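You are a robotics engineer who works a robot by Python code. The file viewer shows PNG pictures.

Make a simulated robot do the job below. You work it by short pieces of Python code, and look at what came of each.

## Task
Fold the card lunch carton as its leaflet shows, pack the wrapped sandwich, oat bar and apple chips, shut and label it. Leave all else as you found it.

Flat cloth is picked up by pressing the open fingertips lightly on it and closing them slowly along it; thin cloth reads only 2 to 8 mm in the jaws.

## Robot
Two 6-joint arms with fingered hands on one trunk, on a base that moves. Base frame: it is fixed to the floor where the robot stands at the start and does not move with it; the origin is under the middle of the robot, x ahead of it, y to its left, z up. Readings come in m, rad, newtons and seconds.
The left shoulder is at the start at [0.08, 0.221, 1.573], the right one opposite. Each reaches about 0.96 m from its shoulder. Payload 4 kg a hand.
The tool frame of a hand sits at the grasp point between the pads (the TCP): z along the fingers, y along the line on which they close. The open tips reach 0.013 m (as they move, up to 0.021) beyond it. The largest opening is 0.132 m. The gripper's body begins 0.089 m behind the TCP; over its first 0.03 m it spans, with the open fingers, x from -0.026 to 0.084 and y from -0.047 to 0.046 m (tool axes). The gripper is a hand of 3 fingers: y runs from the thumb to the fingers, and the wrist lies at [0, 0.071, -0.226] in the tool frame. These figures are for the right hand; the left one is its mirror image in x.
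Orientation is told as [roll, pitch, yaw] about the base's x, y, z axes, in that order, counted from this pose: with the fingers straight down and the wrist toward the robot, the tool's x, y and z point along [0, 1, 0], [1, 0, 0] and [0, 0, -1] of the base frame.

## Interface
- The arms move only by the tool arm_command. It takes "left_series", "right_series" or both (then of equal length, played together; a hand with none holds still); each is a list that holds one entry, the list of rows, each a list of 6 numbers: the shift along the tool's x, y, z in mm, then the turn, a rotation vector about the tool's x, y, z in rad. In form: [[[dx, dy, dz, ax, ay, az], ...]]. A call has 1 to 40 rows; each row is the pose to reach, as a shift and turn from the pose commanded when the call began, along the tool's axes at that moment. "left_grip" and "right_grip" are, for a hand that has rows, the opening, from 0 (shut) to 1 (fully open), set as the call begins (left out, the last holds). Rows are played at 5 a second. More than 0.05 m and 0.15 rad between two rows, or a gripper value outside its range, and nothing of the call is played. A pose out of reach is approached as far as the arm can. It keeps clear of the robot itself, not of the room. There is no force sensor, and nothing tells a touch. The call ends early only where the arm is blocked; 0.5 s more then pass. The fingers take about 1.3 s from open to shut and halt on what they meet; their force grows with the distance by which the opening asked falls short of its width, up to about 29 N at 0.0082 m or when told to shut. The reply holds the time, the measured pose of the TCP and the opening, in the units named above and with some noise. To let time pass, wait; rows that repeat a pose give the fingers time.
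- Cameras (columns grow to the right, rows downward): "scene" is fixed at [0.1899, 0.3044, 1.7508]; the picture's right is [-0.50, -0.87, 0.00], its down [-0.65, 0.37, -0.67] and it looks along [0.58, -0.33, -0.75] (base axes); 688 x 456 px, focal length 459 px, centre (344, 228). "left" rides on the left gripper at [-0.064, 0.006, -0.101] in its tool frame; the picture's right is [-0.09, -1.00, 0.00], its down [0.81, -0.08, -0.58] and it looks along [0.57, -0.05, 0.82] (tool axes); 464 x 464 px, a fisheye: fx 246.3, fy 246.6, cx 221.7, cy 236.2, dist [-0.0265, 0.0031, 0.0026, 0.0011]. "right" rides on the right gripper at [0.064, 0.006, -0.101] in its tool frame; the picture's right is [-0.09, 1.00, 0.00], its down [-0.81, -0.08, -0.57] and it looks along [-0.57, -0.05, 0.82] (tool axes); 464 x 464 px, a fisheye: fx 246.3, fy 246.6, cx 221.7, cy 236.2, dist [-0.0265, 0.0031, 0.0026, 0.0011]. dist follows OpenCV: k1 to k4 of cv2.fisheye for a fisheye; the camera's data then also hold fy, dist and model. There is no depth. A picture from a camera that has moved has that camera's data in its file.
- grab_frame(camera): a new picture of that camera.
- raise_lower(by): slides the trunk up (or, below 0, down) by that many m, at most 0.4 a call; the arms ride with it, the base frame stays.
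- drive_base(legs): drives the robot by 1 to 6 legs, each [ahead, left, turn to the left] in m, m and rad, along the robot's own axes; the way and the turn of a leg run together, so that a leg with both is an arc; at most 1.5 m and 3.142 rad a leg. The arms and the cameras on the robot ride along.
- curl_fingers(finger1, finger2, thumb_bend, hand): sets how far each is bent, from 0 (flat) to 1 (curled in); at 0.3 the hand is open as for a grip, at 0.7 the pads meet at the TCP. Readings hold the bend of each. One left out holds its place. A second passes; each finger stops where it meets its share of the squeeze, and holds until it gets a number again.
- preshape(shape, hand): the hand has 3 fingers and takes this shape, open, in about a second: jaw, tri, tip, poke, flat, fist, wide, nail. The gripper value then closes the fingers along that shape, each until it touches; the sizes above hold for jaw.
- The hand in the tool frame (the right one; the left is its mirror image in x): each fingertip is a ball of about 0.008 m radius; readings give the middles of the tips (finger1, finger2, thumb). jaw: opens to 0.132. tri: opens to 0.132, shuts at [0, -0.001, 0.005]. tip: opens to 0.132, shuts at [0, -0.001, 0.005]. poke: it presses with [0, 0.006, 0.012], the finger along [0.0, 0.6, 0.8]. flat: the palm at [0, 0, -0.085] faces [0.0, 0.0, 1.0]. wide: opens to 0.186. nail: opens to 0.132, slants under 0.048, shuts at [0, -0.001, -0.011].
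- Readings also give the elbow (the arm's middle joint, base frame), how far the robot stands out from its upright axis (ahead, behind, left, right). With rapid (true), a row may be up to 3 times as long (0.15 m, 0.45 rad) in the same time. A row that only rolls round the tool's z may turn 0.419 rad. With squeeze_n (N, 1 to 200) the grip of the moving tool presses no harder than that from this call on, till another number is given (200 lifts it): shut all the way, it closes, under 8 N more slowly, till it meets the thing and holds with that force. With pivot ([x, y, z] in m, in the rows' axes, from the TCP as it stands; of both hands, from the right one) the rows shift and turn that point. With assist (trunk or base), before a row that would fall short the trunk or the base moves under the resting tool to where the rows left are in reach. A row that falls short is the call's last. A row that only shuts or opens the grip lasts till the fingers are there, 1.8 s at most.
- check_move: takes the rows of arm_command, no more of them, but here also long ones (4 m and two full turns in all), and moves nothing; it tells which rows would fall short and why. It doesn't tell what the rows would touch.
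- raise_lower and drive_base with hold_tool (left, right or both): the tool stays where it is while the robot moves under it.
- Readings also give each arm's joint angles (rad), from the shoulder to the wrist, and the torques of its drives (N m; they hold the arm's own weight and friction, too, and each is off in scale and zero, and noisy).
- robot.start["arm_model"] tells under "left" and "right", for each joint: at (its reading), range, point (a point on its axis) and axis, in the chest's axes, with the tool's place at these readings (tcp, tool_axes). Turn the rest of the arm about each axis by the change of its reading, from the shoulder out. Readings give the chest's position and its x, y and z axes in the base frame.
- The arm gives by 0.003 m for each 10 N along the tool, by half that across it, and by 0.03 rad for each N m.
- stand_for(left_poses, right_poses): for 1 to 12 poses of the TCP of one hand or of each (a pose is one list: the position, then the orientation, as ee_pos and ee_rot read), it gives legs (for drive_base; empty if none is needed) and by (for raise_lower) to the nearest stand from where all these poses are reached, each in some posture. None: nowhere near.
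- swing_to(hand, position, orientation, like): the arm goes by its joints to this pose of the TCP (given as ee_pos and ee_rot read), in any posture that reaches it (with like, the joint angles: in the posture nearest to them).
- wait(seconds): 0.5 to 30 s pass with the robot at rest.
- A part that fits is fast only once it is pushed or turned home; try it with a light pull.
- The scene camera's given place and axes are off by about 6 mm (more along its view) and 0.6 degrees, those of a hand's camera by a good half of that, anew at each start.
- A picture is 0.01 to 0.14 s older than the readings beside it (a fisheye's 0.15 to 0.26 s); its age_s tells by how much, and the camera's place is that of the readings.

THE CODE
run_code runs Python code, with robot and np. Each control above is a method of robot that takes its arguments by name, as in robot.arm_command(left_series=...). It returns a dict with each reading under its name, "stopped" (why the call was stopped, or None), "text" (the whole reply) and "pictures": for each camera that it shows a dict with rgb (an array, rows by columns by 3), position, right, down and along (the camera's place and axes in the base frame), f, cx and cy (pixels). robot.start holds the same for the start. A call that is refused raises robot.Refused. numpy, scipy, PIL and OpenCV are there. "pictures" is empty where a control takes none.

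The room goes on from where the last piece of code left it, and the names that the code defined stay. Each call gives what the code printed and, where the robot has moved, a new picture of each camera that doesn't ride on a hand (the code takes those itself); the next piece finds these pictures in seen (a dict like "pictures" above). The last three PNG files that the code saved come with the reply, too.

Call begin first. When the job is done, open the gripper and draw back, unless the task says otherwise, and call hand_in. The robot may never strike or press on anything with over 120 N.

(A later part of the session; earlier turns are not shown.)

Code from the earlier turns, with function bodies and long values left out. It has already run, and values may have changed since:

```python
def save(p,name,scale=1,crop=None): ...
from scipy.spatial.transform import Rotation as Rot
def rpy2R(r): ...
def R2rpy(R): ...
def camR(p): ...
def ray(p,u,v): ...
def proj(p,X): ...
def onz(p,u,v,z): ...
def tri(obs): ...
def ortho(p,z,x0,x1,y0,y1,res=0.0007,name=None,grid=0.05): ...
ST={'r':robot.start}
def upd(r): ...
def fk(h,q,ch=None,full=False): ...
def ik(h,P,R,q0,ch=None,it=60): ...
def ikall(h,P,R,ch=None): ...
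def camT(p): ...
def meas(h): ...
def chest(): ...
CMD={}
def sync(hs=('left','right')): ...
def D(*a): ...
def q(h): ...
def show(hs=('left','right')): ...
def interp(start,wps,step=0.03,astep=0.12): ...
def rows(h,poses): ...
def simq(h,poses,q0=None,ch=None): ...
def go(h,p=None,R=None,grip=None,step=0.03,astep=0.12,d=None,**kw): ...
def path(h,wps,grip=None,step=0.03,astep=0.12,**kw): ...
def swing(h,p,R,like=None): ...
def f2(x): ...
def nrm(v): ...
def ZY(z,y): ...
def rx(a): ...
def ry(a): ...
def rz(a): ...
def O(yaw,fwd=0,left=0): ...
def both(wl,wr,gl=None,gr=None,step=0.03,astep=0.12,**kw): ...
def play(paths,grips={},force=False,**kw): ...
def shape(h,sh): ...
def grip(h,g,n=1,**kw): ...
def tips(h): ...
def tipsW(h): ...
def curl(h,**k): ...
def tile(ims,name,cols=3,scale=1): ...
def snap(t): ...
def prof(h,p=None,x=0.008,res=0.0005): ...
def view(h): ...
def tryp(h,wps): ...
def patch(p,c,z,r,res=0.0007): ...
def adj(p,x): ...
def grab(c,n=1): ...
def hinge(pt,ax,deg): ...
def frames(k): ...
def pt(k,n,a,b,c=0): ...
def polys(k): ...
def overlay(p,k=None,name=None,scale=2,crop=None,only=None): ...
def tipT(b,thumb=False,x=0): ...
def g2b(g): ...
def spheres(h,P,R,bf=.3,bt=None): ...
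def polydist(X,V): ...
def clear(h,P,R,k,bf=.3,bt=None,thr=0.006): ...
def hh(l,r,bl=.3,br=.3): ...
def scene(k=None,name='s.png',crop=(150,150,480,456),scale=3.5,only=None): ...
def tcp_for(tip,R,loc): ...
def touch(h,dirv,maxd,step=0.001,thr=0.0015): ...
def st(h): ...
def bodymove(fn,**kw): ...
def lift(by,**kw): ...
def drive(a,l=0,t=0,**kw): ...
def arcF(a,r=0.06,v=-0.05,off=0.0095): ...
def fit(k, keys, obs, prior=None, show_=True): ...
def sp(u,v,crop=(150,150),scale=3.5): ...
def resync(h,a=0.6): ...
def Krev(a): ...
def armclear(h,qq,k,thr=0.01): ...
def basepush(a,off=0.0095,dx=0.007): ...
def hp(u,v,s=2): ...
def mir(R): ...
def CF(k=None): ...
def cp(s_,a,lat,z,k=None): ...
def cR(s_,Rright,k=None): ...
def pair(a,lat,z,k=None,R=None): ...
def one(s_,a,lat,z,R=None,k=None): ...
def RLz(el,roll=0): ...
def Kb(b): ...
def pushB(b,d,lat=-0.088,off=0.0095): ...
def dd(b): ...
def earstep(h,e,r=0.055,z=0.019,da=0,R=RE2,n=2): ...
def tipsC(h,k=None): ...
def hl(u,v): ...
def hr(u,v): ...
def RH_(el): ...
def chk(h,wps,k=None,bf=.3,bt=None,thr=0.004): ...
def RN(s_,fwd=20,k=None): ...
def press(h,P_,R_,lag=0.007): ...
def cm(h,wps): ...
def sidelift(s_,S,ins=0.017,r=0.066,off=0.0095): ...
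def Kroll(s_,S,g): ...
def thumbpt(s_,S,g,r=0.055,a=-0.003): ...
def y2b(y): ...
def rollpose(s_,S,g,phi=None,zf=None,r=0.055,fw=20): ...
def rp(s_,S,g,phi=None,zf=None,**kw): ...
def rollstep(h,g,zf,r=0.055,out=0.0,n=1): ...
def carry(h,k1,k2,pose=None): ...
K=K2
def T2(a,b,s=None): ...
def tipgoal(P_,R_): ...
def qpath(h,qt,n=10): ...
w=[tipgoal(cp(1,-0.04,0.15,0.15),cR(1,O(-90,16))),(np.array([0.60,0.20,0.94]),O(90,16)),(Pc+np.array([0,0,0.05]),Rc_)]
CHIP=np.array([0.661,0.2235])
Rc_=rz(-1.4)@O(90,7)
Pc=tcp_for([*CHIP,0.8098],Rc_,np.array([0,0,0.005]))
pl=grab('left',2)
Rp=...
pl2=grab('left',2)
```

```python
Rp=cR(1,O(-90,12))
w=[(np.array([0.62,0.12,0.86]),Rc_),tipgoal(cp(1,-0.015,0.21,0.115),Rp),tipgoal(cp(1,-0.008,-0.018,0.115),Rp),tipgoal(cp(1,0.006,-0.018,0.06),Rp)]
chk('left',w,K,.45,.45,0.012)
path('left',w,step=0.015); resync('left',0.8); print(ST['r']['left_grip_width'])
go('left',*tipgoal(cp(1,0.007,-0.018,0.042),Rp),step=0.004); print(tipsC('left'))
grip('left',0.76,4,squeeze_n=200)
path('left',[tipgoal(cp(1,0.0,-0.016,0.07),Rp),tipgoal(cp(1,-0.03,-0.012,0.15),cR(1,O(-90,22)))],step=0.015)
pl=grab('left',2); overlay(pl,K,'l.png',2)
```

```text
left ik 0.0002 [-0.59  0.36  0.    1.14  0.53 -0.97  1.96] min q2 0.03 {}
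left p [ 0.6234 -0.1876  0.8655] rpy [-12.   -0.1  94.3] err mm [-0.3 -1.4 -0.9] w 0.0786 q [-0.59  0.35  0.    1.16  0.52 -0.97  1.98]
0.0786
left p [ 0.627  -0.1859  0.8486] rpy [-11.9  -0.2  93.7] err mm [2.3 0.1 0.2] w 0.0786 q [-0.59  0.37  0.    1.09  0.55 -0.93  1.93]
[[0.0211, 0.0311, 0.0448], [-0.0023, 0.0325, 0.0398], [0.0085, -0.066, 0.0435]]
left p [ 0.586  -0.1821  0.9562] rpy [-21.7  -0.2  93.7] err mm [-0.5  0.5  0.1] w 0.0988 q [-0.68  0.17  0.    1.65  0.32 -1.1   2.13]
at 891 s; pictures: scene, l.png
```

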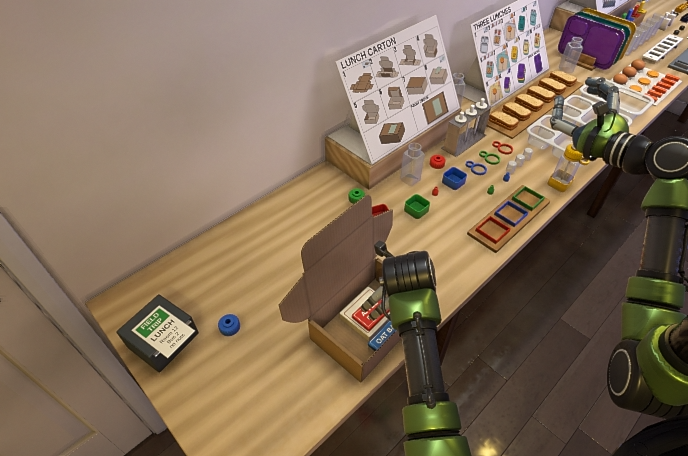

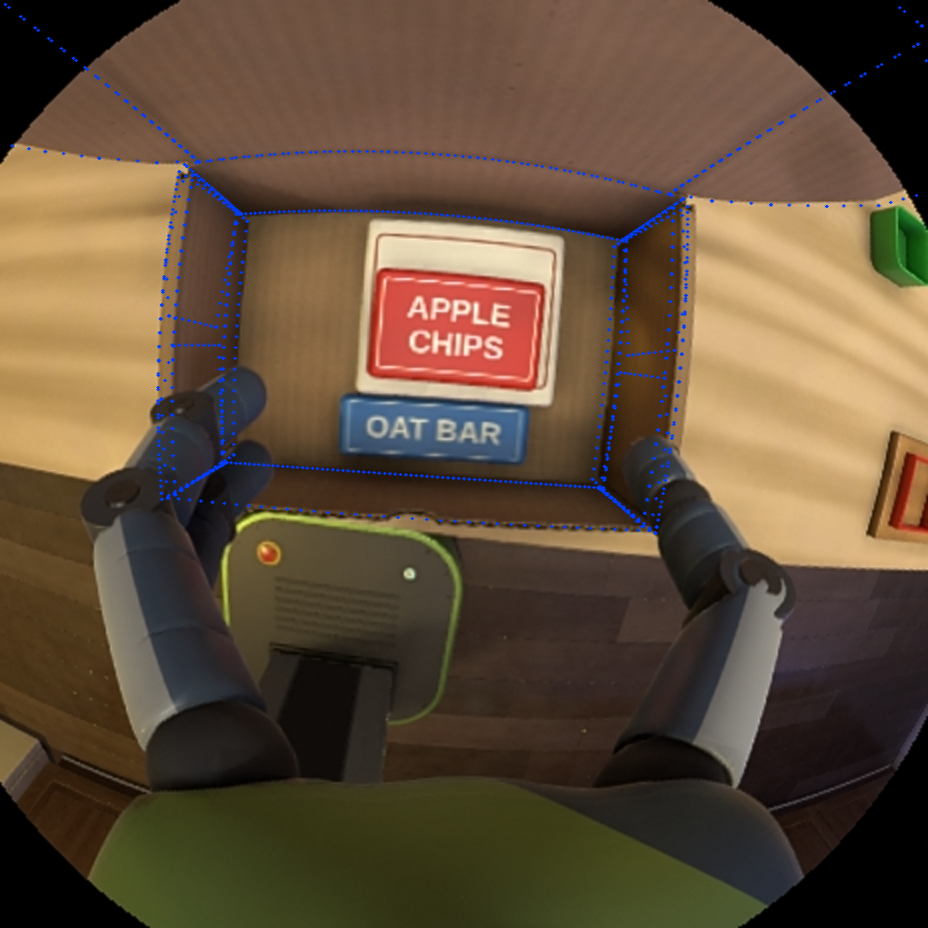

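```python
w=[(np.array([0.52,0.02,1.0]),O(90,40)),(np.array([0.50,0.12,1.08]),O(90,60))]
chk('left',w,K,.4,.4,0.012); path('left',w,step=0.03)
p=scene(K,crop=(250,170,450,390),scale=5)
pl=grab('left',2); overlay(pl,K,'l.png',2)
```

```text
left ik 0.0 [ 0.2  -0.61  0.    2.4   1.   -1.14  0.83] min q2 -0.61 {}
left p [0.4993 0.1181 1.0822] rpy [-59.8  -0.1  90. ] err mm [-0.7 -1.9  2.2] w 0.0988 q [ 0.2  -0.61  0.    2.41  1.   -1.14  0.83]
at 894 s; pictures: scene, s.png, l.png
```

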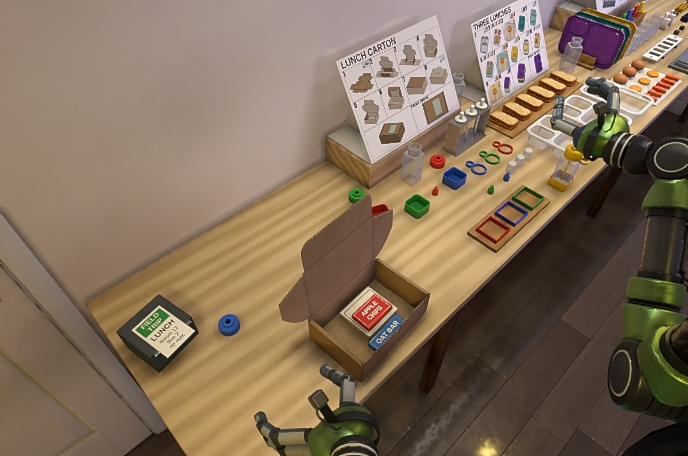

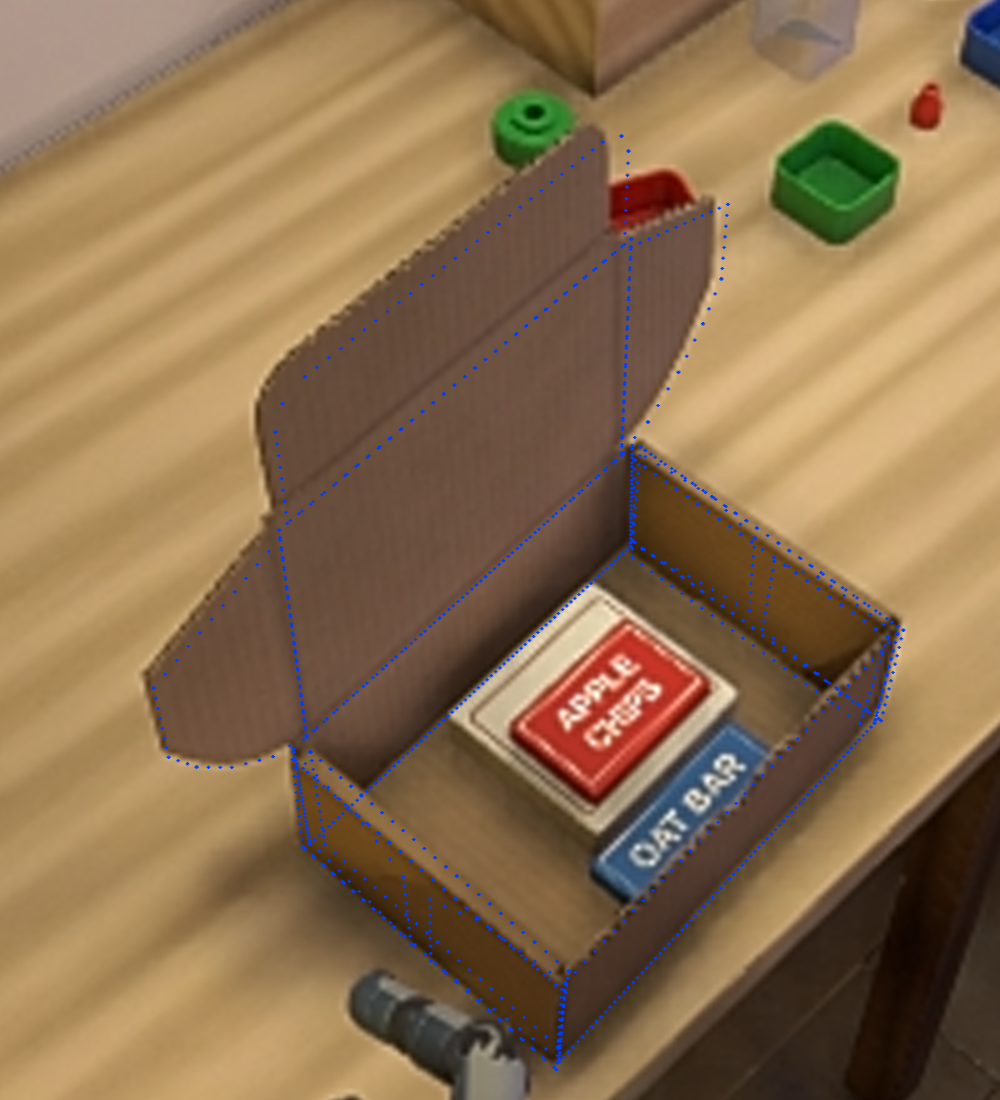

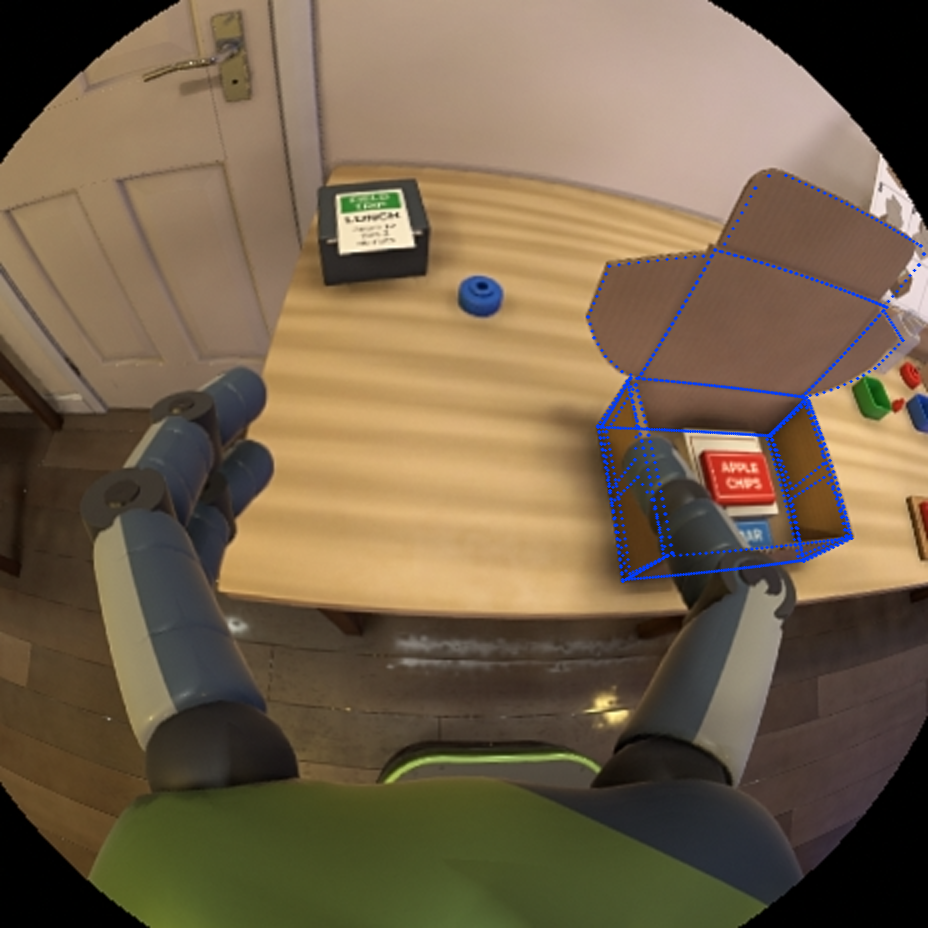

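```python
s5=lambda u,v:np.array([(u+.5)/5-.5+250,(v+.5)/5-.5+170])
obs=[(p,'dL',(0.2745,0.177),s5(143,677)),(p,'dL',(0.2245,0.177),s5(163,748)),(p,'dR',(0.2745,-0.177),s5(712,198)),
(p,'T',((0.3785,0.08),(0.3785,-0.08)),s5(400,277)),(p,'T',((0.3785,0.08),(0.3785,-0.08)),s5(540,160)),
(p,'L',((0.3055,0.08),(0.3055,-0.08)),s5(440,372)),
(pl,'dL',(0.2745,0.177),hp(607,264)),(pl,'dL',(0.2245,0.177),hp(587,316)),(pl,'T',((0.3785,0.08),(0.3785,-0.08)),hp(850,195)),
(p,'base',(-0.078,0.119),s5(557,1066)),(p,'base',(0.078,0.119),s5(302,845)),(p,'SR',(-0.078,-0.1953),s5(901,622)),(p,'SR',(0.078,-0.1953),s5(638,442)),(pl,'SR',(-0.078,-0.1953),hp(851,538)),(pl,'SL',(-0.078,0.1953),hp(624,581))]
K2=fit(dict(K,B=88),['x','y','yaw','L','T'],obs)
K=K2
def twist(s_,d,sf,psi,k=None,b=0.02,r=0.045,st_=0.135):
    k=dict(k or K); n='L' if s_>0 else 'R'; k['dL']=k['dR']=d
    Pt=pt(k,'L',0.156+st_,s_*(0.1065-b),0.0095); Pf=pt(k,'d'+n,0.156+sf,s_*(0.1065+r),-0.0095)
    D=Pf-Pt; L_=np.linalg.norm(D); e=D/L_; gap=np.sqrt(L_**2-0.012**2)
    xf=0.012*s_   # contact finger: right -x, left +x
    dn=np.array([0,0,-1.]); z=nrm(dn-e*(dn@e)); z=Rot.from_rotvec(e*np.radians(psi)*s_).apply(z)
    et=nrm(np.array([xf,gap,0])); A=np.c_[e,z,np.cross(e,z)]; Bm=np.c_[et,[0,0,1],np.cross(et,[0,0,1])]
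    R=A@Bm.T; P_=Pt-R@np.array([0,-gap/2,0.0045]); return P_,R,gap,k
for d in (0,30,60,80,95):
  for sf in (0.09,0.11):
    for psi in (-20,0,20,40):
        P_,R_,gap,k=twist(-1,d,sf,psi); b_=y2b(gap/2)
        c=clear('right',P_,R_,k,b_,b_,0.003)
        ch=(np.array([0.089,-0.2055,1.56]),rz(4)); qq,e=ik('right',P_,R_,[0.1,0.3,0,1.7,0.9,-1.6,1.3],ch)
        print(d,sf,psi,'z',R_[:,2].round(2),'gap',round(gap,3),qq.round(2),round(e,3),c)
```

```text
{'x': 0.6133, 'y': -0.1642, 'yaw': 3.5336, 'L': -3.8599, 'T': -0.0078} res [-1.3  1.9 -0.9  2.7  1.2  1.7  1.2 -0.3 -1.2 -2.7 -1.8 -2.3 -0.6 -2.5 -1.1  3.7 -0.7  2.6  0.8  4.2  0.9  2.9 -0.8  2.6 17.2 -9.8]
0 0.09 -20 z [ 0.18  0.61 -0.77] gap 0.08 [ 0.17  0.44  0.    0.93  1.28 -1.71  0.95] 0.0 {'L': ('thtip', 1), 'dR': ('f2d', -4)}
0 0.09 0 z [-0.16  0.55 -0.82] gap 0.08 [ 0.13  0.89  0.    0.15  1.11 -1.79  0.84] 0.015 {'L': ('thd', 1), 'T': ('thd', 2), 'dR': ('f2tip', 1)}
0 0.09 20 z [-0.48  0.43 -0.77] gap 0.08 [ 0.07  0.95  0.    0.1   0.99 -1.93  1.02] 0.07 {'L': ('thd', -3), 'T': ('thp', -9), 'dR': ('f2tip', 1)}
0 0.09 40 z [-0.74  0.25 -0.63] gap 0.08 [ 0.03  0.95  0.    0.11  0.96 -1.94  1.22] 0.131 {'L': ('thd', -7), 'T': ('thd', -7), 'dR': ('f2tip', 1)}
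0 0.11 -20 z [ 0.22  0.44 -0.87] gap 0.071 [ 0.1   0.39  0.    1.16  1.08 -1.7   1.04] 0.0 {'L': ('thtip', 1), 'dR': ('f2d', -2)}
0 0.11 0 z [-0.11  0.35 -0.93] gap 0.071 [ 0.06  0.68  0.    0.69  0.98 -1.83  1.12] 0.0 {'L': ('thtip', 1), 'T': ('thp', 3), 'dR': ('f2tip', 2)}
0 0.11 20 z [-0.43  0.23 -0.87] gap 0.071 [ 0.02  0.99  0.    0.1   0.83 -1.88  1.09] 0.054 {'L': ('thd', -2), 'T': ('thp', -8), 'dR': ('f2tip', 1)}
0 0.11 40 z [-0.7   0.08 -0.71] gap 0.071 [-0.02  0.98  0.    0.14  0.82 -1.92  1.3 ] 0.112 {'L': ('thd', -6), 'T': ('thd', -9), 'dR': ('f2tip', 1)}
30 0.09 -20 z [ 0.39  0.5  -0.77] gap 0.077 [ 0.15  0.18  0.    1.32  1.31 -1.38  1.17] 0.0 {'L': ('thtip', 1), 'dR': ('f2d', 0)}
30 0.09 0 z [ 0.05  0.56 -0.82] gap 0.077 [ 0.16  0.43  0.    0.98  1.28 -1.63  1.3 ] 0.0 {'L': ('thtip', 1), 'dR': ('f2tip', 1)}
30 0.09 20 z [-0.3   0.56 -0.77] gap 0.077 [ 0.14  0.9   0.    0.1   1.19 -1.75  1.12] 0.025 {'L': ('thd', -2), 'T': ('thp', -7), 'dR': ('f2tip', 1)}
30 0.09 40 z [-0.6   0.49 -0.63] gap 0.077 [ 0.1   0.91  0.    0.1   1.14 -1.94  1.32] 0.089 {'L': ('thd', -6), 'T': ('thd', -8), 'dR': ('f2tip', 1)}
30 0.11 -20 z [ 0.36  0.32 -0.88] gap 0.068 [ 0.06  0.19  0.    1.46  1.04 -1.4   1.31] 0.0 {'L': ('thtip', 1), 'dR': ('f2d', 0)}
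30 0.11 0 z [ 0.02  0.35 -0.93] gap 0.068 [ 0.08  0.42  0.    1.14  1.06 -1.64  1.45] 0.0 {'L': ('thtip', 1), 'T': ('thd', 3), 'dR': ('f2tip', 1)}
30 0.11 20 z [-0.32  0.35 -0.88] gap 0.068 [ 0.07  0.87  0.    0.29  1.03 -1.7   1.32] 0.0 {'L': ('thd', -2), 'T': ('thp', -10), 'dR': ('f2tip', 1)}
30 0.11 40 z [-0.63  0.31 -0.72] gap 0.068 [ 0.05  0.96  0.    0.1   0.98 -1.9   1.43] 0.083 {'L': ('thd', -6), 'T': ('thd', -8), 'dR': ('f2tip', 1)}
60 0.09 -20 z [ 0.55  0.34 -0.76] gap 0.071 [ 0.04 -0.02  0.    1.55  1.29 -0.93  1.32] 0.0 {'L': ('thtip', 1), 'dR': ('f2tip', 2)}
60 0.09 0 z [ 0.26  0.52 -0.81] gap 0.071 [ 0.14  0.17  0.    1.34  1.32 -1.28  1.49] 0.0 {'L': ('thtip', 1), 'dR': ('f2tip', 1)}
60 0.09 20 z [-0.06  0.64 -0.76] gap 0.071 [ 0.17  0.43  0.    0.92  1.39 -1.55  1.53] 0.0 {'L': ('thd', 0), 'T': ('thp', -2), 'dR': ('f2tip', 1)}
60 0.09 40 z [-0.38  0.69 -0.62] gap 0.071 [ 0.17  0.85  0.    0.1   1.37 -1.74  1.35] 0.04 {'L': ('thd', -4), 'T': ('thd', -9), 'dR': ('f2tip', 1)}
60 0.11 -20 z [ 0.45  0.17 -0.88] gap 0.061 [-0.04  0.04  0.    1.64  0.89 -1.04  1.61] 0.0 {'L': ('thtip', 1), 'dR': ('f2tip', 2)}
60 0.11 0 z [ 0.15  0.33 -0.93] gap 0.061 [ 0.05  0.23  0.    1.42  1.03 -1.35  1.71] 0.0 {'L': ('thtip', 1), 'T': ('thd', 3), 'dR': ('f2tip', 1)}
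60 0.11 20 z [-0.17  0.45 -0.88] gap 0.061 [ 0.1   0.47  0.    1.01  1.15 -1.56  1.75] 0.0 {'L': ('thd', -2), 'T': ('thp', -8), 'dR': ('f2tip', 1)}
60 0.11 40 z [-0.47  0.52 -0.71] gap 0.061 [ 0.12  0.94  0.    0.03  1.2  -1.65  1.49] 0.026 {'L': ('thd', -6), 'T': ('thd', -9), 'dR': ('f2tip', 1)}
80 0.09 -20 z [ 0.64  0.2  -0.74] gap 0.066 [-0.09 -0.11  0.    1.63  1.25 -0.54  1.43] 0.0 {'L': ('thtip', 1), 'dR': ('f2tip', 1)}
80 0.09 0 z [ 0.41  0.46 -0.79] gap 0.066 [ 0.08  0.02  0.    1.5   1.34 -0.97  1.55] 0.0 {'L': ('thtip', 1), 'dR': ('f2tip', 1)}
80 0.09 20 z [ 0.13  0.66 -0.74] gap 0.066 [ 0.17  0.23  0.    1.2   1.46 -1.31  1.62] 0.0 {'L': ('thd', 1), 'T': ('thd', 2), 'dR': ('f2tip', 1)}
80 0.09 40 z [-0.16  0.78 -0.6 ] gap 0.066 [ 0.2   0.57  0.    0.54  1.55 -1.58  1.52] 0.0 {'L': ('thd', -2), 'T': ('thd', -6), 'dR': ('f2tip', 1)}
80 0.11 -20 z [ 0.5   0.06 -0.87] gap 0.054 [-0.15 -0.02  0.    1.7   0.66 -0.77  1.92] 0.0 {'L': ('thtip', 1), 'dR': ('f2tip', 2)}
80 0.11 0 z [ 0.25  0.29 -0.92] gap 0.054 [ 0.01  0.11  0.    1.56  0.95 -1.1   1.89] 0.0 {'L': ('thd', 1), 'T': ('thd', 2), 'dR': ('f2tip', 1)}
80 0.11 20 z [-0.03  0.5  -0.87] gap 0.054 [ 0.11  0.3   0.    1.26  1.18 -1.36  1.89] 0.0 {'L': ('thd', -1), 'T': ('thp', -7), 'dR': ('f2tip', 1)}
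80 0.11 40 z [-0.3   0.64 -0.71] gap 0.054 [ 0.15  0.58  0.    0.69  1.35 -1.55  1.8 ] 0.0 {'L': ('thd', -5), 'T': ('thd', -8), 'dR': ('f2tip', 1)}
95 0.09 -20 z [ 0.7   0.08 -0.71] gap 0.062 [-0.23 -0.15  0.    1.64  1.06 -0.2   1.67] 0.0 {'L': ('thtip', 1), 'dR': ('f2tip', 1)}
95 0.09 0 z [ 0.53  0.38 -0.76] gap 0.062 [-0.01 -0.07  0.    1.58  1.37 -0.67  1.57] 0.0 {'L': ('thtip', 1), 'dR': ('f2tip', 1)}
95 0.09 20 z [ 0.3   0.63 -0.71] gap 0.062 [ 0.14  0.09  0.    1.35  1.52 -1.07  1.62] 0.0 {'L': ('thtip', 1), 'dR': ('f2tip', 1)}
95 0.09 40 z [ 0.03  0.81 -0.58] gap 0.062 [ 0.2   0.34  0.    0.91  1.65 -1.4   1.6 ] 0.0 {'L': ('thd', 0), 'T': ('thd', -1), 'dR': ('f2tip', 1)}
95 0.11 -20 z [ 0.52 -0.04 -0.85] gap 0.049 [-0.25 -0.05  0.    1.72  0.32 -0.59  2.33] 0.0 {'L': ('thtip', 1), 'dR': ('f2tip', 2)}
95 0.11 0 z [ 0.33  0.25 -0.91] gap 0.049 [-0.05  0.03  0.    1.64  0.85 -0.88  2.06] 0.0 {'L': ('thd', 1), 'T': ('thd', 2), 'dR': ('f2tip', 1)}
95 0.11 20 z [ 0.11  0.51 -0.85] gap 0.049 [ 0.09  0.17  0.    1.41  1.17 -1.15  1.98] 0.0 {'L': ('thd', -1), 'T': ('thp', -5), 'dR': ('f2tip', 1)}
95 0.11 40 z [-0.13  0.71 -0.7 ] gap 0.049 [ 0.17  0.38  0.    1.    1.42 -1.38  1.91] 0.0 {'L': ('thd', -4), 'T': ('thd', -8), 'dR': ('f2tip', 1)}
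at 894 s; pictures: none, as the robot has not moved
```

```python
K=fit(dict(K,B=88),['x','y','yaw','L','T'],obs[:-1])
def twist(s_,d,sf=0.103,psi=-5,k=None,b=0.02,r=0.045,st_=0.135,ot=0.0095,of=0.0095):
    k=dict(k or K); n='L' if s_>0 else 'R'; k['dL']=k['dR']=d
    Pt=pt(k,'L',0.156+st_,s_*(0.1065-b),ot); Pf=pt(k,'d'+n,0.156+sf,s_*(0.1065+r),-of)
    D=Pf-Pt; L_=np.linalg.norm(D); e=D/L_; gap=np.sqrt(L_**2-0.012**2)
    xf=0.012*s_
    dn=np.array([0,0,-1.]); z=nrm(dn-e*(dn@e)); z=Rot.from_rotvec(e*np.radians(psi)*s_).apply(z)
    et=nrm(np.array([xf,gap,0])); A=np.c_[e,z,np.cross(e,z)]; Bm=np.c_[et,[0,0,1],np.cross(et,[0,0,1])]
    R=A@Bm.T; P_=Pt-R@np.array([0,-gap/2,0.0045]); return P_,R,gap,k
for s_,h in ((1,'left'),(-1,'right')):
    P_,R_,gap,k=twist(s_,0,ot=0.02,of=0.02); print(P_,R_[:,2].round(2),gap,clear(h,P_,R_,k,y2b(gap/2),None,0.02))
go('left',[0.52,0.12,1.12],O(90,55),step=0.03)
lift(0.07)
c=chest(); print(c[0],np.degrees(np.arctan2(c[1][1,0],c[1][0,0])))
drive(0.015,-0.14,np.radians(3.5))
c=chest(); print(c[0],np.degrees(np.arctan2(c[1][1,0],c[1][0,0])),meas('left')[0],meas('right')[0])
```

```text
{'x': 0.6186, 'y': -0.1697, 'yaw': 4.4999, 'L': -2.7668, 'T': 1.0288} res [ 0.5  0.5  0.5  1.   0.4 -0.5  1.   0.  -0.3  0.3 -1.4  0.4 -0.8 -2.4  0.   0.4 -0.2  0.5  0.1  0.5 -0.1  0.3  0.4 -1.1]
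[ 0.7037 -0.0452  1.0044] [-0.1  -0.42 -0.9 ] 0.08188406438373708 {'L': ('thd', 12), 'T': ('thp', 9), 'dL': ('f2tip', 12)}
[ 0.7221 -0.2793  1.0044] [-0.17  0.4  -0.9 ] 0.08188406438373712 {'L': ('thd', 12), 'T': ('thp', 9), 'dR': ('f2tip', 12)}
left p [0.5226 0.1184 1.1198] rpy [-54.9   0.1  89.8] err mm [ 2.6 -1.6 -0.2] w 0.0988 q [ 0.16 -0.46  0.    2.49  0.88 -1.31  1.12]
chest [ 0.0726 -0.0636  1.5514] heading [0.0824, -0.0427, 0.239]
[ 0.0726 -0.0636  1.5514] 0.30803019869613113
chest [ 0.0925 -0.1995  1.5523] heading [0.1371, -0.1752, 0.302]
[ 0.0925 -0.1995  1.5523] 3.996715776130074 [0.5295 0.0111 1.1891] [ 0.5801 -0.728   1.3398]
at 899 s; pictures: scene
```

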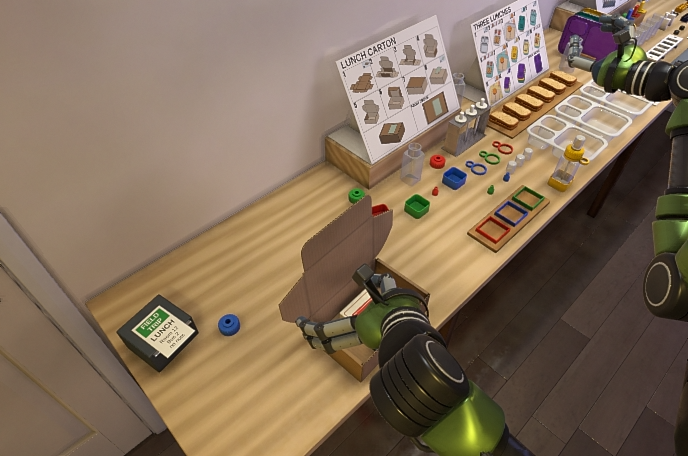

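```python
W={}
for s_,h in ((1,'left'),(-1,'right')):
    P_,R_,gap,k=twist(s_,0,ot=0.02,of=0.02,psi=-8)
    outw=CF()[1]@np.array([0,s_,0.])
    pre=(P_+outw*0.07+np.array([0,0,0.10]),R_)
    mid=(cp(s_,-0.02,0.24,0.34),cR(s_,O(-90,35,10)))
    W[h]=[mid,pre,(P_+outw*0.035+np.array([0,0,0.05]),R_),(P_,R_)]
    bb=y2b(gap/2)
    chk(h,W[h],K,bb,bb,0.008)
    Q,e=simq(h,interp(CMD[h],W[h],0.03)); print(Q[:,5].min())
print(gap)
```

```text
left ik 0.0783 [ 0.07  0.76  0.    0.53  0.95 -1.92  0.84] min q2 -0.4 {}
-2.00713
right ik 0.0851 [ 0.08  0.81  0.    0.43  0.92 -1.92  0.78] min q2 -0.16 {}
-2.00713
0.08188406438373712
at 899 s; pictures: none, as the robot has not moved
```

```python
c0=chest()
for dz in (0,0.03):
 for du in (0,0.04):
  ch=(c0[0]+np.array([du,0,dz]),c0[1]); print('chest',du,dz)
  for psi in (-8,-16,-24):
    P_,R_,gap,k=twist(-1,0,ot=0.02,of=0.022,psi=psi); bb=y2b(gap/2); outw=CF()[1]@np.array([0,-1,0.]); s=''
    for o_,u_ in ((0,0),(0.05,0.0),(0.11,-0.01),(0.09,0.03),(0.11,-0.05)):
        Px=P_+outw*o_+np.array([0,0,u_]); qq,e=ik('right',Px,R_,[0.1,0.3,0,1.7,0.9,-1.6,1.3],ch); c=clear('right',Px,R_,k,bb,bb,0.03)
        s+=' | q5 %.2f q4 %.2f e%.3f c%s'%(qq[5],qq[3],e,min([v[1] for v in c.values()]+[30]))
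    print(psi,s)
```

```text
chest 0 0
-8  | q5 -1.91 q4 0.33 e0.000 c12 | q5 -1.95 q4 0.29 e0.004 c12 | q5 -1.93 q4 0.11 e0.028 c20 | q5 -2.01 q4 0.41 e0.022 c30 | q5 -1.88 q4 0.10 e0.041 c17
-16  | q5 -1.94 q4 0.70 e0.000 c12 | q5 -1.98 q4 0.62 e0.000 c12 | q5 -1.93 q4 0.25 e0.003 c20 | q5 -2.01 q4 0.71 e0.032 c30 | q5 -1.85 q4 0.10 e0.032 c17
-24  | q5 -1.90 q4 0.87 e0.000 c12 | q5 -1.96 q4 0.80 e0.000 c12 | q5 -1.98 q4 0.57 e0.000 c20 | q5 -2.01 q4 0.87 e0.021 c30 | q5 -1.82 q4 0.18 e0.018 c17
chest 0.04 0
-8  | q5 -2.01 q4 0.84 e0.014 c12 | q5 -2.01 q4 0.79 e0.036 c12 | q5 -2.01 q4 0.59 e0.039 c20 | q5 -2.01 q4 0.87 e0.077 c30 | q5 -2.01 q4 0.45 e0.010 c17
-16  | q5 -2.01 q4 1.00 e0.000 c12 | q5 -2.01 q4 0.95 e0.024 c12 | q5 -2.01 q4 0.79 e0.038 c20 | q5 -2.01 q4 1.01 e0.064 c30 | q5 -1.97 q4 0.48 e0.000 c17
-24  | q5 -1.95 q4 1.11 e0.000 c12 | q5 -2.01 q4 1.06 e0.007 c12 | q5 -2.01 q4 0.91 e0.027 c20 | q5 -2.01 q4 1.11 e0.045 c30 | q5 -1.98 q4 0.68 e0.000 c17
chest 0 0.03
-8  | q5 -1.82 q4 0.15 e0.023 c12 | q5 -1.86 q4 0.10 e0.027 c12 | q5 -1.88 q4 0.10 e0.035 c20 | q5 -1.90 q4 0.03 e0.011 c30 | q5 -1.86 q4 0.10 e0.061 c17
-16  | q5 -1.84 q4 0.45 e0.000 c12 | q5 -1.83 q4 0.21 e0.001 c12 | q5 -1.86 q4 0.10 e0.026 c20 | q5 -2.00 q4 0.49 e0.000 c30 | q5 -1.82 q4 0.10 e0.049 c17
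-24  | q5 -1.84 q4 0.71 e0.000 c12 | q5 -1.89 q4 0.61 e0.000 c12 | q5 -1.87 q4 0.31 e0.006 c20 | q5 -2.00 q4 0.71 e0.000 c30 | q5 -1.78 q4 0.13 e0.037 c17
chest 0.04 0.03
-8  | q5 -1.97 q4 0.66 e0.000 c12 | q5 -2.01 q4 0.59 e0.003 c12 | q5 -1.96 q4 0.28 e0.004 c20 | q5 -2.01 q4 0.71 e0.049 c30 | q5 -1.86 q4 0.10 e0.032 c17
-16  | q5 -1.95 q4 0.86 e0.000 c12 | q5 -2.01 q4 0.80 e0.000 c12 | q5 -2.01 q4 0.58 e0.003 c20 | q5 -2.01 q4 0.88 e0.041 c30 | q5 -1.83 q4 0.15 e0.019 c17
-24  | q5 -1.90 q4 0.99 e0.000 c12 | q5 -1.97 q4 0.93 e0.000 c12 | q5 -2.01 q4 0.75 e0.000 c20 | q5 -2.01 q4 1.00 e0.026 c30 | q5 -1.83 q4 0.29 e0.000 c17
at 899 s; pictures: none, as the robot has not moved
```

```python
def tw_off(s_,psi,up,front,out=0,ot=0.018,of=0.019):
    P_,R_,gap,k=twist(s_,0,ot=ot,of=of,psi=psi); return P_+CF()[1]@np.array([-front,s_*out,up]),R_
gap=twist(1,0,ot=0.018,of=0.019)[2]; bb=y2b(gap/2); print(gap,bb)
for dz in (0,0.02,0.03):
    ch=(c0[0]+np.array([0,0,dz]),c0[1])
    w=[tw_off(-1,-45,0.05,0.10),tw_off(-1,-36,0.048,0.0),tw_off(-1,-26,0.028,0),tw_off(-1,-14,0,0)]
    Pp=interp(w[0],w[1:],0.01); Q,e=simq('right',Pp,[0.1,0.3,0,1.7,0.9,-1.6,1.3],ch); print(dz,round(e,4),Q[:,5].min(),Q[:,3].min())
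out={}
for P_,R_ in Pp:
    for n,v in clear('right',P_,R_,K,bb,bb,0.012).items():
        if n not in out or v[1]<out[n][1]: out[n]=v
print(out)
for d,psi in ((0,-13),(15,-12),(30,-10),(50,-6),(70,-2),(85,2),(98,6)):
    P_,R_,g_,k=twist(-1,d,psi=psi); b_=y2b(g_/2); qq,e=ik('right',P_,R_,[0.1,0.3,0,1.7,0.9,-1.6,1.3],ch)
    print(d,round(g_,3),qq.round(2),round(e,4),clear('right',P_,R_,k,b_,b_,0.004),hh(twist(1,d,psi=psi)[:2],(P_,R_),b_,b_))
```

```text
0.08046117075956581 0.5107237249710127
0 0.0001 -1.9255729653132498 0.7196697441682102
0.02 0.0002 -1.8864136145537247 0.5804267438018007
0.03 0.0002 -1.8656438573883993 0.47818682782234223
{'dR': ('f2d', 8), 'L': ('thtip', 10), 'T': ('thtip', 11)}
0 0.074 [ 0.13  0.55  0.    0.81  1.09 -1.75  0.95] 0.0 {'L': ('thtip', 1), 'dR': ('f2d', 0)} (157, 'thtip', 'thtip')
15 0.073 [ 0.13  0.42  0.    1.02  1.13 -1.65  1.11] 0.0001 {'L': ('thtip', 1), 'dR': ('f2d', 1)} (156, 'thd', 'thd')
30 0.07 [ 0.13  0.32  0.    1.17  1.15 -1.53  1.25] 0.0 {'L': ('thtip', 1), 'dR': ('f2tip', 2)} (154, 'thp', 'thp')
50 0.066 [ 0.11  0.23  0.    1.3   1.15 -1.37  1.43] 0.0 {'L': ('thtip', 1), 'dR': ('f2tip', 1)} (150, 'thp', 'thp')
70 0.061 [ 0.09  0.14  0.    1.41  1.16 -1.17  1.59] 0.0 {'L': ('thtip', 1), 'T': ('thd', 3), 'dR': ('f2tip', 1)} (148, 'thp', 'thp')
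85 0.056 [ 0.07  0.07  0.    1.47  1.17 -1.01  1.69] 0.0001 {'L': ('thtip', 1), 'T': ('thd', 3), 'dR': ('f2tip', 1)} (150, 'thp', 'thp')
98 0.052 [ 0.04  0.02  0.    1.51  1.21 -0.84  1.75] 0.0 {'L': ('thtip', 1), 'T': ('thd', 3), 'dR': ('f2tip', 1)} (153, 'thp', 'thp')
at 899 s; pictures: none, as the robot has not moved
```

```python
lift(0.015)
G=lambda gap: float(np.clip((gap-0.017)/0.132,0,1))
for s_,h in ((1,'left'),(-1,'right')):
    w=[(cp(s_,-0.06,0.2,0.33),cR(s_,O(-90,50,10))),tw_off(s_,-45,0.05,0.10)]
    if chk(h,w,K,bb,bb,0.01)<0.003:
        path(h,w,grip=G(gap),step=0.035); resync(h,0.8); go(h,*w[-1],quiet=True)
pl=grab('left',2); pr=grab('right',2); overlay(pl,K,'l.png',2); overlay(pr,K,'r.png',2)
```

```text
chest [ 0.0917 -0.2007  1.564 ] heading [0.1371, -0.1751, 0.302]
left ik 0.0 [ 0.22 -0.01  0.    1.65  1.3  -1.77  0.79] min q2 -0.45 {}
left p [ 0.6053 -0.0517  1.0568] rpy [-47.4  19.1  60. ] err mm [ 4.5 -1.6  0.3] w 0.0632 q [ 0.22 -0.01  0.    1.66  1.3  -1.77  0.79]
right ik 0.0 [ 0.25  0.01  0.    1.64  1.3  -1.81  0.77] min q2 -0.39 {}
right p [ 0.6185 -0.2878  1.0599] rpy [ 47.6  19.7 -51.6] err mm [-1.2  2.8  3.4] w 0.0629 q [ 0.26 -0.01  0.    1.66  1.31 -1.81  0.78]
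at 909 s; pictures: scene, l.png, r.png
```

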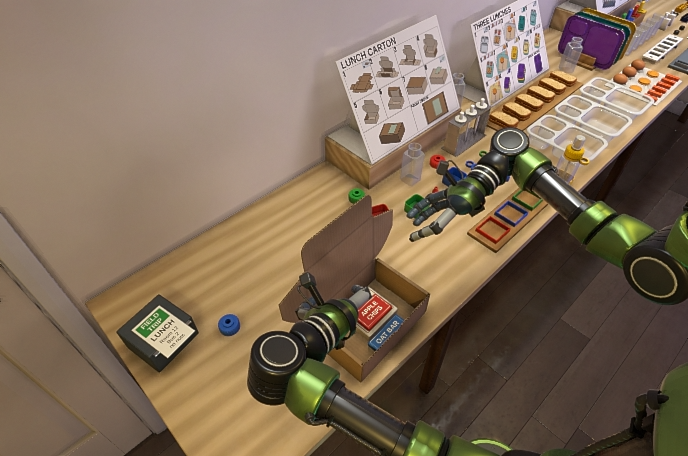

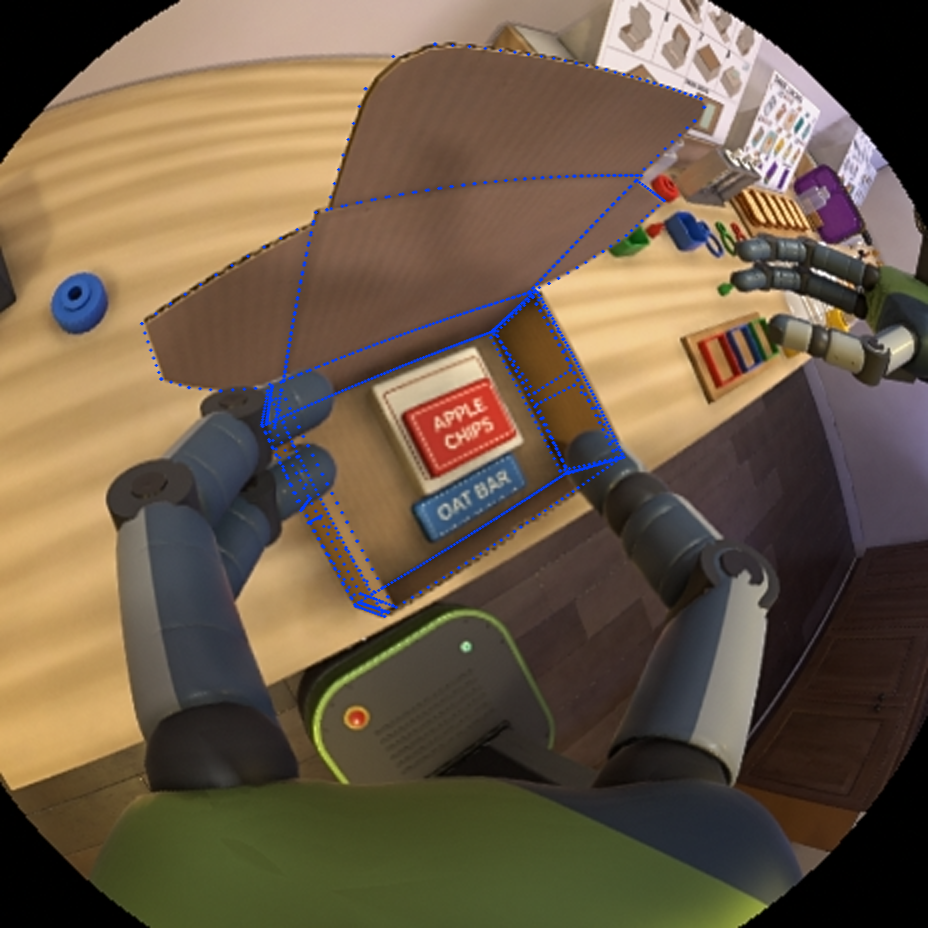

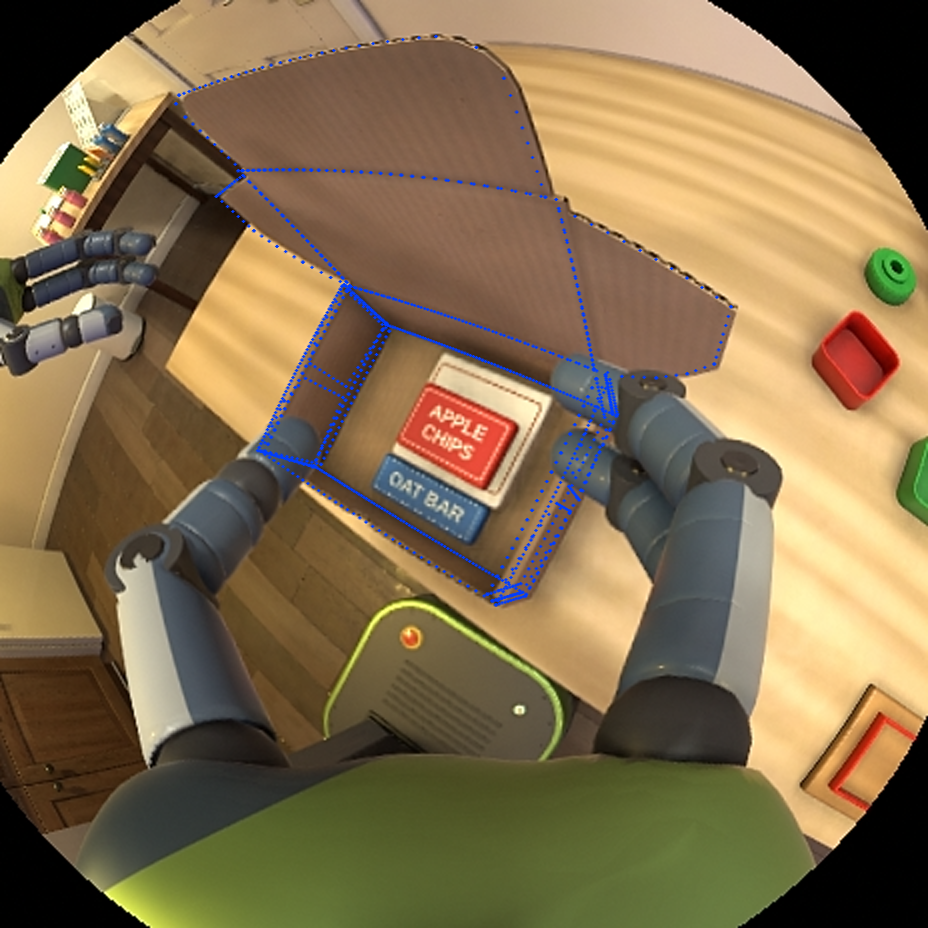

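```python
ws=lambda s_:[tw_off(s_,-36,0.05,0.0),tw_off(s_,-26,0.028,0),tw_off(s_,-14,0,0)]
both(ws(1),ws(-1),step=0.012,astep=0.06)
for h in ('left','right'): resync(h,0.7)
both(ws(1)[-1:],ws(-1)[-1:],quiet=True)
def tipsL(h,k=None):
    f=frames(k or K)['L']; X=(tipsW(h)-f[:3,3])@f[:3,:3]; X[:,0]-=0.156; return X.round(4).tolist()
print(tipsL('left'),tipsL('right'))
pl=grab('left',2); pr=grab('right',2); overlay(pl,K,'l.png',2); overlay(pr,K,'r.png',2)
p=scene(K,crop=(220,130,480,400),scale=3.6)
```

```text
left p [ 0.7038 -0.0439  1.0048] rpy [-17.8  23.3  57.8] err mm [ 0.2  0.4 -0.3] w 0.0632 q [ 0.1   0.61  0.    0.77  1.03 -1.9   0.86]
right p [ 0.7214 -0.282   1.0027] rpy [ 17.6  23.  -48.8] err mm [-0.8 -1.7 -2.4] w 0.0629 q [ 0.11  0.64  0.    0.71  1.   -1.91  0.82]
[[0.1108, 0.1392, -0.0377], [0.1025, 0.1501, -0.0185], [0.1363, 0.0865, 0.018]] [[0.1117, -0.1389, -0.0378], [0.1034, -0.1511, -0.0194], [0.1357, -0.0855, 0.0179]]
at 914 s; pictures: scene, l.png, r.png, s.png
```

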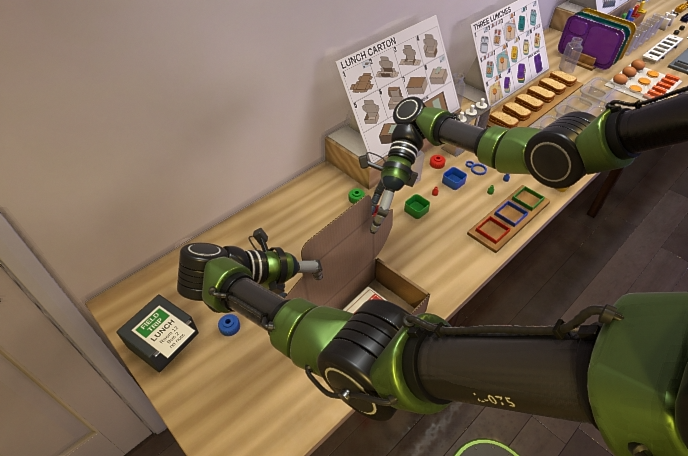

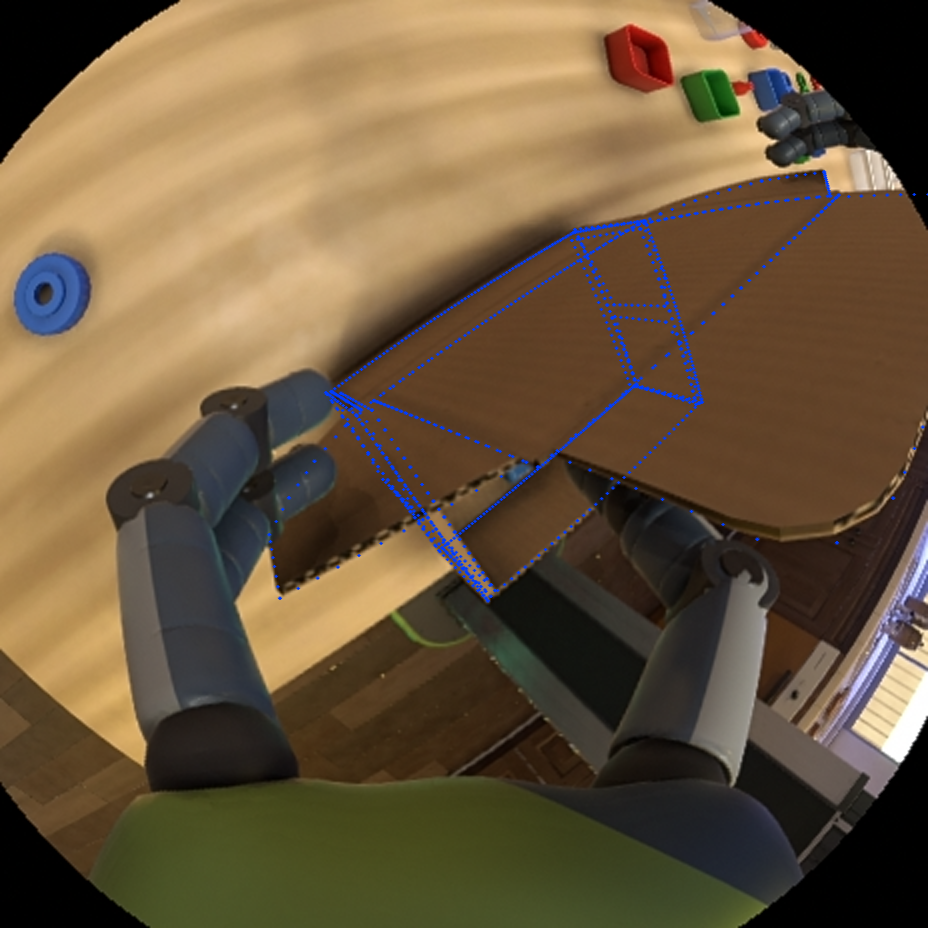

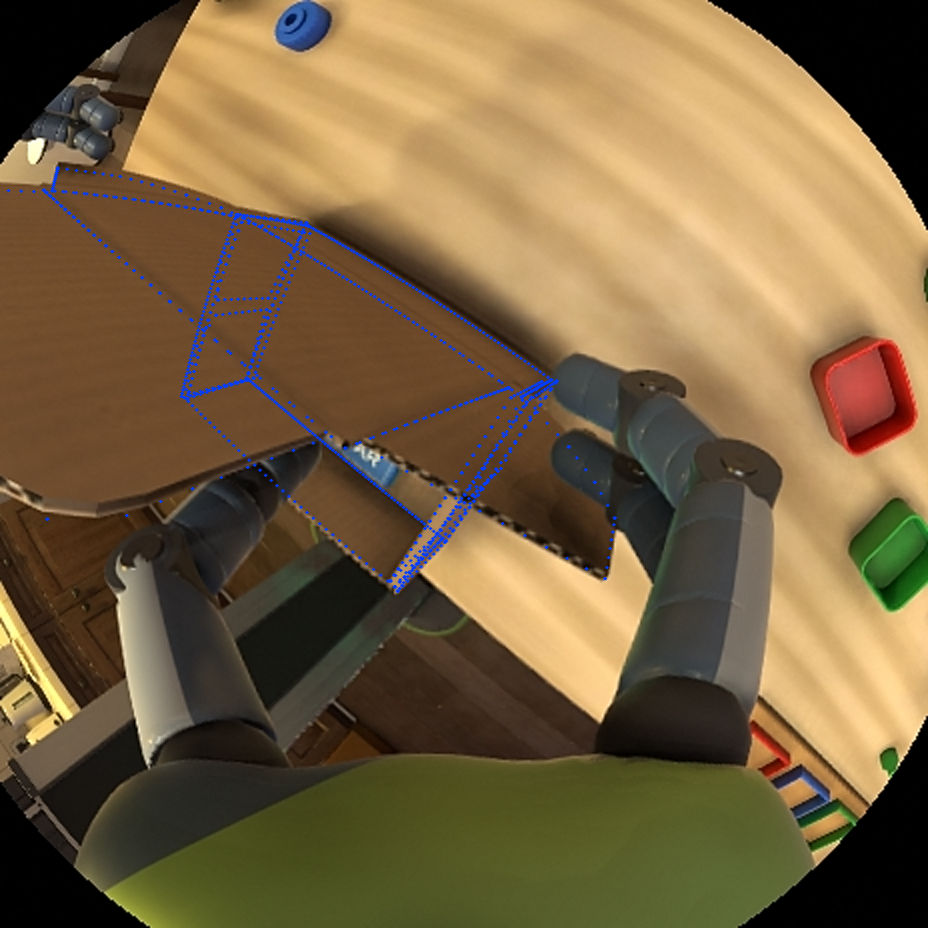

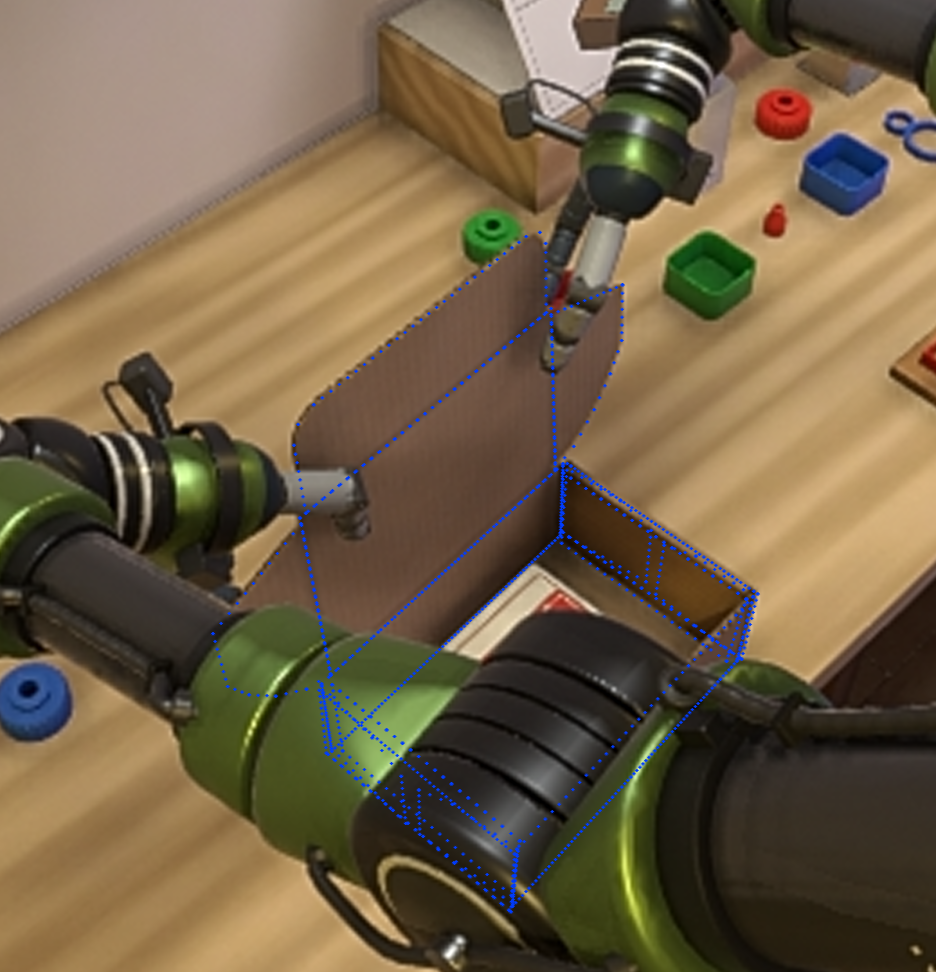

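```python
PSI=lambda d: float(np.interp(d,[0,15,30,50,70,85,98],[-13,-12,-10,-6,-2,2,6]))
def twstep(ds,setg=True):
    g_=twist(1,np.mean(ds),psi=0)[2]
    wl=[twist(1,d,psi=PSI(d))[:2] for d in ds]; wr=[twist(-1,d,psi=PSI(d))[:2] for d in ds]
    both(wl,wr,G(g_) if setg else None,G(g_) if setg else None,step=0.005,astep=0.05,quiet=True)
    for h,s_ in (('left',1),('right',-1)):
        t=tipsL(h); f=t[1]; print(ds[-1],h,t,'d~',round(np.degrees(np.arctan2(f[2],abs(f[1])-0.1065))+np.degrees(np.arcsin(0.0095/np.hypot(f[2],abs(f[1])-0.1065))),1),'lag',((CMD[h][0]-meas(h)[0])*1000).round(1))
twstep([0,8,16,24]); twstep([32,40,50])
Kd=dict(K,dL=50,dR=50)
pl=grab('left',2); pr=grab('right',2); overlay(pl,Kd,'l.png',2); overlay(pr,Kd,'r.png',2)
p=scene(Kd,crop=(220,130,480,400),scale=3.6)
```

```text
24 left [[0.1106, 0.1511, -0.013], [0.1035, 0.1521, 0.01], [0.1372, 0.0851, 0.0108]] d~ 24.1 lag [ 0.5 -0.1 -0.6]
24 right [[0.1108, -0.1525, -0.012], [0.1041, -0.1531, 0.0108], [0.1361, -0.0862, 0.0104]] d~ 24.5 lag [ 0.9  1.4 -0.9]
50 left [[0.1151, 0.1412, 0.0039], [0.1077, 0.138, 0.0267], [0.1336, 0.0959, 0.0107]] d~ 53.6 lag [-0.5 -1.2 -2.1]
50 right [[0.1133, -0.1445, 0.0059], [0.1056, -0.1401, 0.0281], [0.1335, -0.0969, 0.0125]] d~ 52.4 lag [ 1.4  2.8 -1.6]
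at 919 s; pictures: scene, l.png, r.png, s.png
```

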